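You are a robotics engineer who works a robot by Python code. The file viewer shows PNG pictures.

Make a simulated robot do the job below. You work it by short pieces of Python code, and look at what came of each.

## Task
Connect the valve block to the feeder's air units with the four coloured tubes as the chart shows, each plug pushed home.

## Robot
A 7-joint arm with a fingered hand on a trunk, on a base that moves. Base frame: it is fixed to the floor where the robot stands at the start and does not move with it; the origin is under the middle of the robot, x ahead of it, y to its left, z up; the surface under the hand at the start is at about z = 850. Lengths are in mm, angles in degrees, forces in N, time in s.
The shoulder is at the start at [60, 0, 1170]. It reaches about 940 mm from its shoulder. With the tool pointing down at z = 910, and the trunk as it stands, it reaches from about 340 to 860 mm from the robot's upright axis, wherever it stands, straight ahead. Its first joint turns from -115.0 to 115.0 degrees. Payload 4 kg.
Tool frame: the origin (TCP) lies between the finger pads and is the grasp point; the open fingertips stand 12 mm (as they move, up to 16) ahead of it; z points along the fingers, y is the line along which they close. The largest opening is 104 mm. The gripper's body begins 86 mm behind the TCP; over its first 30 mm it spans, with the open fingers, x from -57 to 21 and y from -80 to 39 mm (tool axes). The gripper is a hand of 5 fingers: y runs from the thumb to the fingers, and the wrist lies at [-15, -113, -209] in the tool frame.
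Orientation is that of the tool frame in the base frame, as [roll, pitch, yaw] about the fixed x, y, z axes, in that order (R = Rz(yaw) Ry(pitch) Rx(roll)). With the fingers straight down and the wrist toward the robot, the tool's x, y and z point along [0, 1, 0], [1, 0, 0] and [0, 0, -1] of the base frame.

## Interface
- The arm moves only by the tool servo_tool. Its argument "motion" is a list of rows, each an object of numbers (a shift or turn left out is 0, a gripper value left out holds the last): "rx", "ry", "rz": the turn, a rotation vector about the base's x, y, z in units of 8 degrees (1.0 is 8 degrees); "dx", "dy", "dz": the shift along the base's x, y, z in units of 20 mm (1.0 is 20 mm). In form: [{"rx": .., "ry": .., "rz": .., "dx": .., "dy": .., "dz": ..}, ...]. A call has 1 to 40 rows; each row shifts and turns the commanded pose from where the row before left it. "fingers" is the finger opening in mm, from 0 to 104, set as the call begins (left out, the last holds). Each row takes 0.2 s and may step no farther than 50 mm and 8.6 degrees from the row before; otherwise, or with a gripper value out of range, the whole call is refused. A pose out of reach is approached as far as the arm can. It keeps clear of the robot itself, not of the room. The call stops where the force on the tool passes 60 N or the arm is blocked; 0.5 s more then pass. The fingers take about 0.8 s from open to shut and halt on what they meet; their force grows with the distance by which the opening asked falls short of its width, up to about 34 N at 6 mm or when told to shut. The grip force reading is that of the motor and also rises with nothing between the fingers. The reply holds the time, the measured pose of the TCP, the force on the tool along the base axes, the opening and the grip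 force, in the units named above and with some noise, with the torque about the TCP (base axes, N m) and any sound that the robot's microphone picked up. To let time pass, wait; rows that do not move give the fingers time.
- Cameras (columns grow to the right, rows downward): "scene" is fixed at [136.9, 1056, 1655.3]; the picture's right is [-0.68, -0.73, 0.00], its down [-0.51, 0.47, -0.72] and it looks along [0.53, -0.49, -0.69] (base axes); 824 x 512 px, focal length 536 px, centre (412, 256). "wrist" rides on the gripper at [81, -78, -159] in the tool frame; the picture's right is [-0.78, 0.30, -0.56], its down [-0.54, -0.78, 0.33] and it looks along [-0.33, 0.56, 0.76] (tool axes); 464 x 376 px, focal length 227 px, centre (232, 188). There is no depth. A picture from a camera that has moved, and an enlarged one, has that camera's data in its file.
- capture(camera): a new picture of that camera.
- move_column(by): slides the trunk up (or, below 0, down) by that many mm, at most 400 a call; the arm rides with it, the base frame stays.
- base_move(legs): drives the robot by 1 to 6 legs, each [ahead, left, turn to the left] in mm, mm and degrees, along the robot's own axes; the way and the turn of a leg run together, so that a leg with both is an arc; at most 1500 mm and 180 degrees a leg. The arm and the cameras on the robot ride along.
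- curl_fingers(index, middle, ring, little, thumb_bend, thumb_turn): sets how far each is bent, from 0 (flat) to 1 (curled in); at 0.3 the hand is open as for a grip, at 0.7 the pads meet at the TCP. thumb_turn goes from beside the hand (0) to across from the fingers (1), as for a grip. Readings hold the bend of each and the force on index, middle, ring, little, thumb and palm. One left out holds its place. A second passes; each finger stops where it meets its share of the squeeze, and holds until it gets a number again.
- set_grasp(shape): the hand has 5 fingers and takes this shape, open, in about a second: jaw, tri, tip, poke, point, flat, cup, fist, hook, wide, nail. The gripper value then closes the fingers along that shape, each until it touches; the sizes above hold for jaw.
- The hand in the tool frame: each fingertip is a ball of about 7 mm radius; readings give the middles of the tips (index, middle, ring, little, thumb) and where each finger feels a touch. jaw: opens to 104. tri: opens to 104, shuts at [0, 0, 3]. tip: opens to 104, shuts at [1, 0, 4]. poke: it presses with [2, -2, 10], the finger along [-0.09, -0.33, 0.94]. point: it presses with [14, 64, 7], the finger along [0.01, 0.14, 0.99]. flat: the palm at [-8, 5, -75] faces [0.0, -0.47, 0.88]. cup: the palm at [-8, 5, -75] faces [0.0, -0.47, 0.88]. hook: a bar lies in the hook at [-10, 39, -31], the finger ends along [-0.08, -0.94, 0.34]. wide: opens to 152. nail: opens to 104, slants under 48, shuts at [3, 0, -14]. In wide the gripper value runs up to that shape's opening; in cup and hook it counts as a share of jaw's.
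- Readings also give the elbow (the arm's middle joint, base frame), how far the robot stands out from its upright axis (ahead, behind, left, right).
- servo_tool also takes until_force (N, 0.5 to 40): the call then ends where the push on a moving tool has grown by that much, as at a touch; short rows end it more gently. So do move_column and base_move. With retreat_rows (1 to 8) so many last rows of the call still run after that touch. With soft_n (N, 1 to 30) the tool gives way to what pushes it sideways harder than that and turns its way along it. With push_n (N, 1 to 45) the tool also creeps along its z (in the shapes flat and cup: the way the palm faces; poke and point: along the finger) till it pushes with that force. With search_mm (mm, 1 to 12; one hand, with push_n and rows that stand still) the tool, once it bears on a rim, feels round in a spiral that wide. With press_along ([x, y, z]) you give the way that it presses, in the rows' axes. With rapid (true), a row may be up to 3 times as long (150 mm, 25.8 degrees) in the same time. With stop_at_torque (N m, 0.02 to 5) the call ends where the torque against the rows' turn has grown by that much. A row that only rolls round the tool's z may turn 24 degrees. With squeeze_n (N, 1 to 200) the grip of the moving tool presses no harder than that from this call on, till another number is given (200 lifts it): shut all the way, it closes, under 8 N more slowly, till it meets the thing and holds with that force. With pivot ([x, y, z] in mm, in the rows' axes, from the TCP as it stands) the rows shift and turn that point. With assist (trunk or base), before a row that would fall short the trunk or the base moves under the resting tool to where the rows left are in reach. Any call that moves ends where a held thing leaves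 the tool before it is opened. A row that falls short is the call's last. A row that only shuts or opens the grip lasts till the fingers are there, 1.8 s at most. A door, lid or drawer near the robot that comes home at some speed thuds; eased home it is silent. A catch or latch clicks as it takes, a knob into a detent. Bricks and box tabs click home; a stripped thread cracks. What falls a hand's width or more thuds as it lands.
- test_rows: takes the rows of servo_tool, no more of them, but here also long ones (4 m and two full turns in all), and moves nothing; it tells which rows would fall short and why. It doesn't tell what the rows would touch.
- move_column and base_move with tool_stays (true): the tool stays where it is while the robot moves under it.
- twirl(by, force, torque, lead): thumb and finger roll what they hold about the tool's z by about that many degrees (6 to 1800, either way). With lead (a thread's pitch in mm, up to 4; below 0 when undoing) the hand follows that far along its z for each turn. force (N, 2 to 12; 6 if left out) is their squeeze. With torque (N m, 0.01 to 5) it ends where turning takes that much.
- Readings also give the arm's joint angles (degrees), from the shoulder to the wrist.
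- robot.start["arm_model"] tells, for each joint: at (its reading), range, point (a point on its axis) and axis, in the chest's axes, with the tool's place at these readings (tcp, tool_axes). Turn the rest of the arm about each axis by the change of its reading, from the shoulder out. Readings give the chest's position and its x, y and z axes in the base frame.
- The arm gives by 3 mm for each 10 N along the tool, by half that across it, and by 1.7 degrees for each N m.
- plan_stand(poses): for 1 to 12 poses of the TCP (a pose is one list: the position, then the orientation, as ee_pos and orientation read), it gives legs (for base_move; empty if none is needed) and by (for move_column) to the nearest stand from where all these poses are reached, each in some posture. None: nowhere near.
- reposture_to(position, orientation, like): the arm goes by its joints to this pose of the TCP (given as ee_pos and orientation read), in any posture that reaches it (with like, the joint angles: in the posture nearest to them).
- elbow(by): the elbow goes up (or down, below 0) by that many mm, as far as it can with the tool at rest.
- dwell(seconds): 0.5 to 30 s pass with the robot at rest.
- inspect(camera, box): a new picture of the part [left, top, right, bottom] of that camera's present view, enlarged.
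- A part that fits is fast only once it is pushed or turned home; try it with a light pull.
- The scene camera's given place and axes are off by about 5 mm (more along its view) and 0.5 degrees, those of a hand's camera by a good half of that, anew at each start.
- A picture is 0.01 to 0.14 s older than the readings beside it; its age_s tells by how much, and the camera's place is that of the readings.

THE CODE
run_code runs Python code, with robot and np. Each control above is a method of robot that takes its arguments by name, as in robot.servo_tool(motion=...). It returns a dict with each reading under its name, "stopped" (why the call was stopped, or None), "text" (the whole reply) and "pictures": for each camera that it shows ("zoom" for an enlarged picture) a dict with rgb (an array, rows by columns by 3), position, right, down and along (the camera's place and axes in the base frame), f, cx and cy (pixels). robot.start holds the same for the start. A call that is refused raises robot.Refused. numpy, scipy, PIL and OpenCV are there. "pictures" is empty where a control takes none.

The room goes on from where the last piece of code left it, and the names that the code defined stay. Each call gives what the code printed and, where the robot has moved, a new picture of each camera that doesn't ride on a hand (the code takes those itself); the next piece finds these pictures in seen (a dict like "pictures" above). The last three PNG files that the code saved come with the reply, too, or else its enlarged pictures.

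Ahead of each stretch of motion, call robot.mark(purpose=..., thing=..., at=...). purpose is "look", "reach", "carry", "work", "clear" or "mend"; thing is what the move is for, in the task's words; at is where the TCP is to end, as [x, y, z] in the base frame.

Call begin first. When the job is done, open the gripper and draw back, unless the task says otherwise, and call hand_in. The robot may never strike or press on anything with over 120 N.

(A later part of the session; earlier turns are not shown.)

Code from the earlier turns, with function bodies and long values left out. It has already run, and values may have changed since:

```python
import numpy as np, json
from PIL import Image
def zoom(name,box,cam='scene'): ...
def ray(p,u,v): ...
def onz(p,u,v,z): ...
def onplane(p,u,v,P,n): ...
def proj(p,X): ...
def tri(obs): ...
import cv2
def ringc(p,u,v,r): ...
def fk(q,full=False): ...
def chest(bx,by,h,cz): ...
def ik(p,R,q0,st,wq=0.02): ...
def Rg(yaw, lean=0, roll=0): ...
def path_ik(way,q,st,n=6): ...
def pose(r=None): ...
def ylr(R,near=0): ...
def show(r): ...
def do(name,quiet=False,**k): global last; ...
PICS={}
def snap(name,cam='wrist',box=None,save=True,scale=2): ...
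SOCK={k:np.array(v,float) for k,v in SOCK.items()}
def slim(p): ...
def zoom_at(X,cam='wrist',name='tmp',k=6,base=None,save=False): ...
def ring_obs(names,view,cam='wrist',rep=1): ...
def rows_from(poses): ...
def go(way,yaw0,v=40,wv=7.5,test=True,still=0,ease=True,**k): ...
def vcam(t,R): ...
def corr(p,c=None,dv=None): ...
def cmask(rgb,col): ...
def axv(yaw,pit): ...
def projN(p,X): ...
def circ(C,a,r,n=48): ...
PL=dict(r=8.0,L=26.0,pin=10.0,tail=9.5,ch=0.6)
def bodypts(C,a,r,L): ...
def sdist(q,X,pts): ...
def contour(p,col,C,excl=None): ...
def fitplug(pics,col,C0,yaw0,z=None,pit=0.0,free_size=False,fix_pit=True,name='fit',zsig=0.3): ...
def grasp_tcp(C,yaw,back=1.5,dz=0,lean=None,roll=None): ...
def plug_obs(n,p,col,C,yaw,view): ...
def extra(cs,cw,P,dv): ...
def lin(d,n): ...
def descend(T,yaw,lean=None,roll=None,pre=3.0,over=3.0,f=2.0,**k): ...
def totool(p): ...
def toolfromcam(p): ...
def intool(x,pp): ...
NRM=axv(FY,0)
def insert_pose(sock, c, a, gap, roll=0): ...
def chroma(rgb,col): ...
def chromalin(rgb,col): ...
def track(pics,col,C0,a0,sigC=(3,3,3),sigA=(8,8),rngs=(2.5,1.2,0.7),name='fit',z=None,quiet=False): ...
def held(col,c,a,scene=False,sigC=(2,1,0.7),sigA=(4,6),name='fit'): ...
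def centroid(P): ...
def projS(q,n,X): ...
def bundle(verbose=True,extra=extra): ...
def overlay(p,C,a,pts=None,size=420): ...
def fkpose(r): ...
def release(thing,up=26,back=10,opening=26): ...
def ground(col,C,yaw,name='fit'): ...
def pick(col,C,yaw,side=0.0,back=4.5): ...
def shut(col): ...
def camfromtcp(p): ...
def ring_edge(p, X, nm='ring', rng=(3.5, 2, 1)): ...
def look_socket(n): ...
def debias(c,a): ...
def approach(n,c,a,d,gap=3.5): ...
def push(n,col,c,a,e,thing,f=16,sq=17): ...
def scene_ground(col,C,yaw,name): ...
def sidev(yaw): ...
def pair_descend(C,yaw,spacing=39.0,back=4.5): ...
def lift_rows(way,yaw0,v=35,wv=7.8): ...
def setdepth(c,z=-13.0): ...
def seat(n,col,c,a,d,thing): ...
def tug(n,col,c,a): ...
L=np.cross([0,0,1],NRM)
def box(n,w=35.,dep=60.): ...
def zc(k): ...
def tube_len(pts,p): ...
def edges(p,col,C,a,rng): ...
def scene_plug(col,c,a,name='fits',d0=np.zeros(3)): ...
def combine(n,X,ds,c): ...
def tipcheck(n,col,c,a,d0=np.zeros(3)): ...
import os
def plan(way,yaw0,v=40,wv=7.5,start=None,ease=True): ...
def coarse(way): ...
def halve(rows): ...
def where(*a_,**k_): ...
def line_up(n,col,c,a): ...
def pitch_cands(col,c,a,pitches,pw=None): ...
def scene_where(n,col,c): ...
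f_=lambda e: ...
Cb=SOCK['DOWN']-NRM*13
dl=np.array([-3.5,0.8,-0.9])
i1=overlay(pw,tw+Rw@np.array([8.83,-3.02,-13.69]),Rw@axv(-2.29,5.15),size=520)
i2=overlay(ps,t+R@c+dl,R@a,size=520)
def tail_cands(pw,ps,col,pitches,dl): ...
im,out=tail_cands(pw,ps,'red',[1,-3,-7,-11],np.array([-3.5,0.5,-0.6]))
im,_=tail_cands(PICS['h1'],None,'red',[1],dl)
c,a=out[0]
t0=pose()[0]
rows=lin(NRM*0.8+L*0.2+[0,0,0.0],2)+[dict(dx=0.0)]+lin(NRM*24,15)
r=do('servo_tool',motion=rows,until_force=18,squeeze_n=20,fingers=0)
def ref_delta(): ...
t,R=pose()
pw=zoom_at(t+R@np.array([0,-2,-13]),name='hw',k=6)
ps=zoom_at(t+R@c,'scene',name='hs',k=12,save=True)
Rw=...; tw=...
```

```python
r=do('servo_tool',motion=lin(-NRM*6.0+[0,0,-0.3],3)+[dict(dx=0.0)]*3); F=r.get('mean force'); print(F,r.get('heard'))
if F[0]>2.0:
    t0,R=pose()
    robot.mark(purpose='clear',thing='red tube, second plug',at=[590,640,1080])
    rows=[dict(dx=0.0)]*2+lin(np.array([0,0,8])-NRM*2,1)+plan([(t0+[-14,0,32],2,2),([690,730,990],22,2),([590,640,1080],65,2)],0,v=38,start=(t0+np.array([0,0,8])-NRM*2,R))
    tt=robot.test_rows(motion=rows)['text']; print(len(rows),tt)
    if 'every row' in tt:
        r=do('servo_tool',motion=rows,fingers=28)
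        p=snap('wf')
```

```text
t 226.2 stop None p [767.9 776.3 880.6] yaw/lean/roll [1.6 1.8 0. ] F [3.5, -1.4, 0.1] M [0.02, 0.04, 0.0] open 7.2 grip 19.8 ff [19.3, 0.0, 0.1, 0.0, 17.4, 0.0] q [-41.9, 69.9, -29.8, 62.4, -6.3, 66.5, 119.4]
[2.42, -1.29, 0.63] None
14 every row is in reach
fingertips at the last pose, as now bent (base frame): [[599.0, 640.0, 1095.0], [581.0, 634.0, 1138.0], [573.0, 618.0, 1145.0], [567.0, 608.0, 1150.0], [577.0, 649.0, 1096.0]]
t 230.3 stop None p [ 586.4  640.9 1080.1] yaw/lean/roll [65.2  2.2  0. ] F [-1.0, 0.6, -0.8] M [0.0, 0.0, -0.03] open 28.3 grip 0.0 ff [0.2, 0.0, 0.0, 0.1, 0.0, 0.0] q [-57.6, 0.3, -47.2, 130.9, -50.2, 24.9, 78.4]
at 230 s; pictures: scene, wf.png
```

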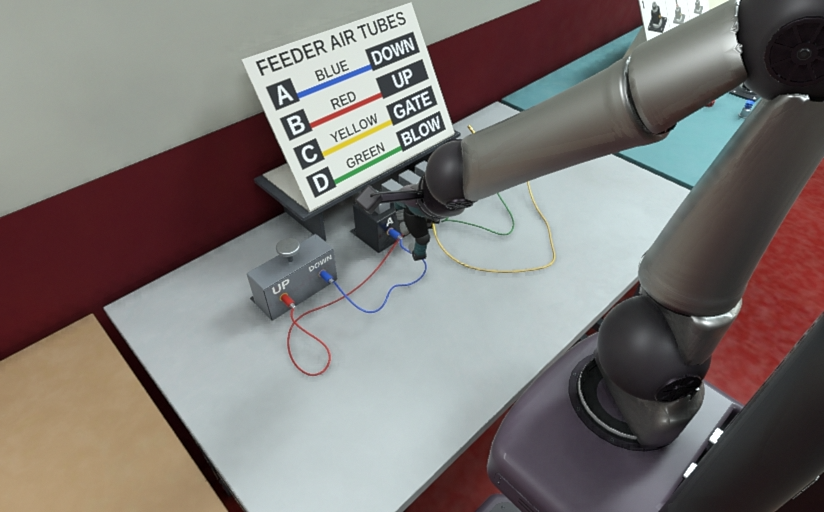

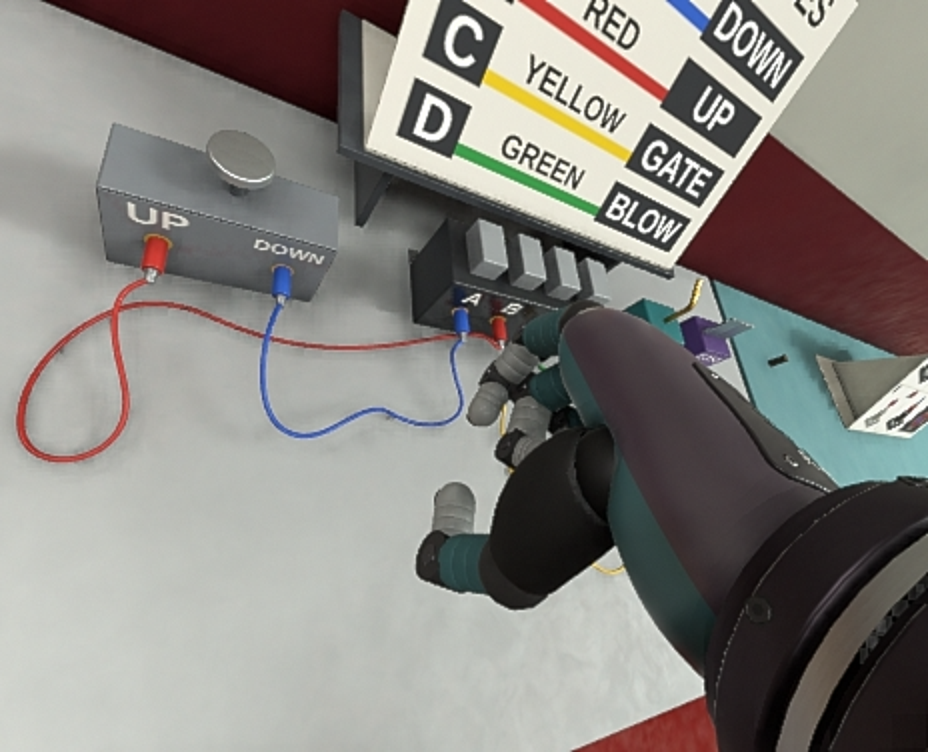

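```python
COL=dict(A='blue',DOWN='blue',B='red',UP='red',C='yellow',GATE='yellow',D='green',BLOW='green')
def final_check(names,cam):
    ims=[]
    for n in names:
        C=SOCK[n]-NRM*13; p=zoom_at(C,cam,name='fc',k=10 if cam=='scene' else 6)
        try:
            x=track([p],COL[n],C,NRM,sigC=(3,1.0,0.5),sigA=(1.5,1.5),rngs=(3,2,1,0.7),name='tmp',quiet=True)
            print(n,COL[n],cam,'front vs face',(f_(x[:3]-SOCK[n])+[13,0,0]).round(1))
        except Exception as ex: print(n,'no fit')
        q=corr(p); sc=p['f']/((C-q['position'])@q['along']); u=proj(q,C+NRM*4); size=330; k=size/(60*sc)
        im=cv2.warpAffine(p['rgb'],np.array([[k,0,size/2-u[0]*k],[0,k,size/2-u[1]*k]]),(size,size),flags=cv2.INTER_CUBIC).copy(); cv2.putText(im,n,(5,22),0,.7,(255,0,255),2); ims.append(im)
    if os.path.exists('tmp.png'): os.remove('tmp.png')
    return np.hstack(ims)
Image.fromarray(np.vstack([final_check(['UP','DOWN','A','B'],'scene'),final_check(['UP','DOWN','A','B'],'wrist')])).save('final1.png')
for t_,y_ in [([540,600,1110],40),([540,560,1110],50),([520,600,1110],30)]:
    cm=vcam(t_,Rg(y_,2)); print(t_,y_,{n:(proj(cm,SOCK[n])*2).round(0).tolist() for n in ['UP','A','C','D','BLOW','GATE']})
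```

```text
UP red scene front vs face [2.5 0.3 0.1]
DOWN blue scene front vs face [ 0.4 -0.   0.1]
A blue scene front vs face [ 0.5 -0.5  0.2]
B no fit
UP red wrist front vs face [2.4 0.7 0.5]
DOWN blue wrist front vs face [0.5 0.3 0.3]
A blue wrist front vs face [ 0.2 -0.   0.5]
B red wrist front vs face [-0.3  0.3  0.3]
[540, 600, 1110] 40 {'UP': [-113.0, 273.0], 'A': [306.0, 235.0], 'C': [390.0, 227.0], 'D': [425.0, 224.0], 'BLOW': [512.0, 216.0], 'GATE': [563.0, 211.0]}
[540, 560, 1110] 50 {'UP': [-113.0, 224.0], 'A': [314.0, 245.0], 'C': [403.0, 250.0], 'D': [440.0, 252.0], 'BLOW': [532.0, 257.0], 'GATE': [587.0, 260.0]}
[520, 600, 1110] 30 {'UP': [-227.0, 306.0], 'A': [243.0, 209.0], 'C': [332.0, 190.0], 'D': [369.0, 182.0], 'BLOW': [458.0, 164.0], 'GATE': [509.0, 153.0]}
at 230 s; pictures: final1.png
```

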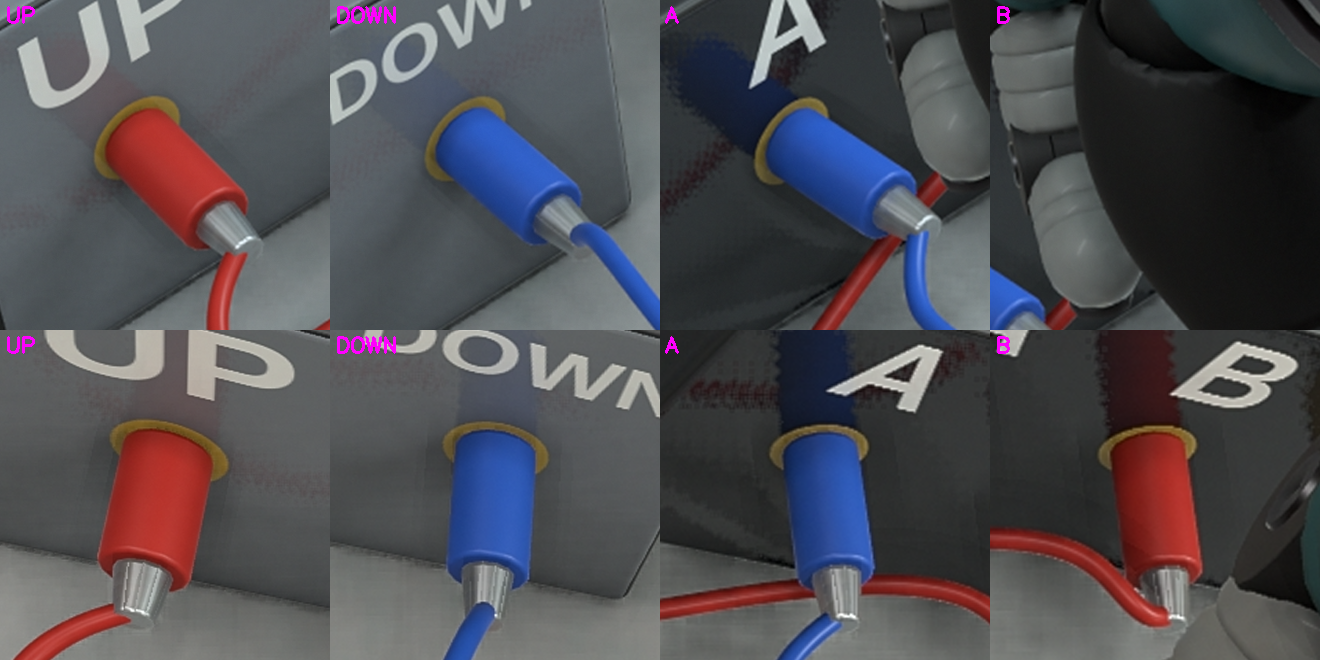

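```python
robot.mark(purpose='clear',thing='hand clear of the tubes',at=[535,605,1110])
r=go([([535,605,1110],42,2)],65,v=25,wv=7,fingers=104)
p=snap('wf')
Image.fromarray(final_check(['C','D','BLOW','GATE'],'wrist')).save('final2.png')
```

```text
t 231.8 stop None p [ 536.2  605.  1110. ] yaw/lean/roll [41.89  1.9  -0.2 ] F [-0.3, 0.7, 0.8] M [0.01, 0.01, 0.02] open 96.3 grip 0.0 ff [0.0, 0.0, 0.0, 0.1, 0.0, 0.0] q [-56.6, -11.6, -39.0, 132.8, -54.7, 51.6, 100.1]
C yellow wrist front vs face [ 0.2 -1.4  0.5]
D green wrist front vs face [ 0.8 -1.2  0.5]
BLOW green wrist front vs face [ 3.8 -1.6  0.6]
GATE yellow wrist front vs face [ 1.7 -1.8  0.7]
at 239 s; pictures: scene, wf.png, final2.png
```

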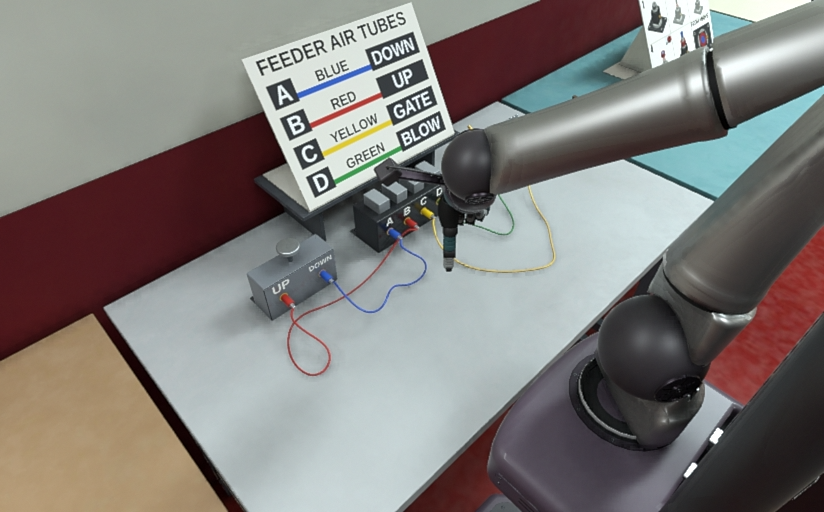

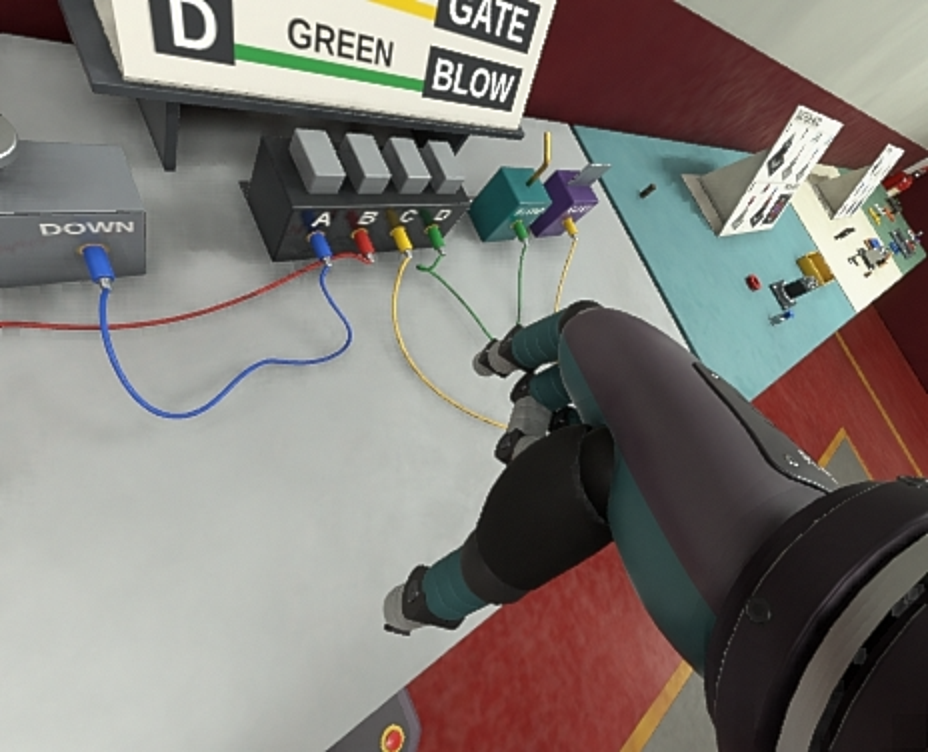

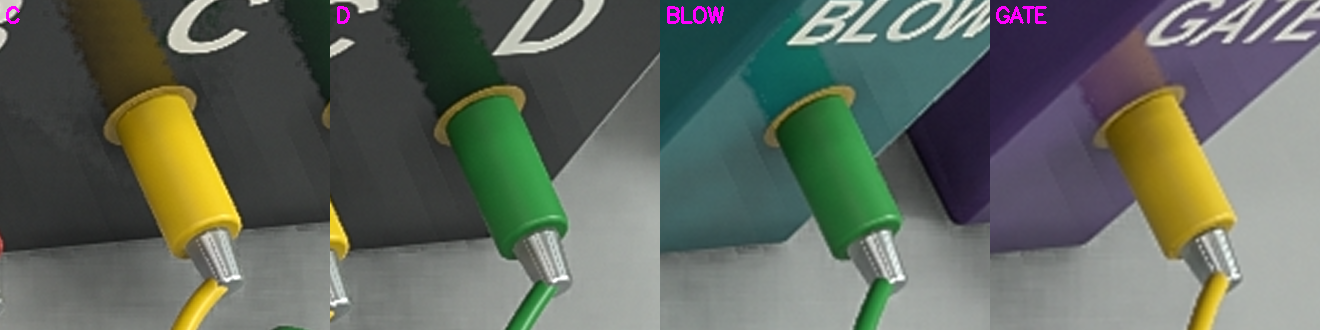

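Request:
hand_in()

```text
Handed in.
```

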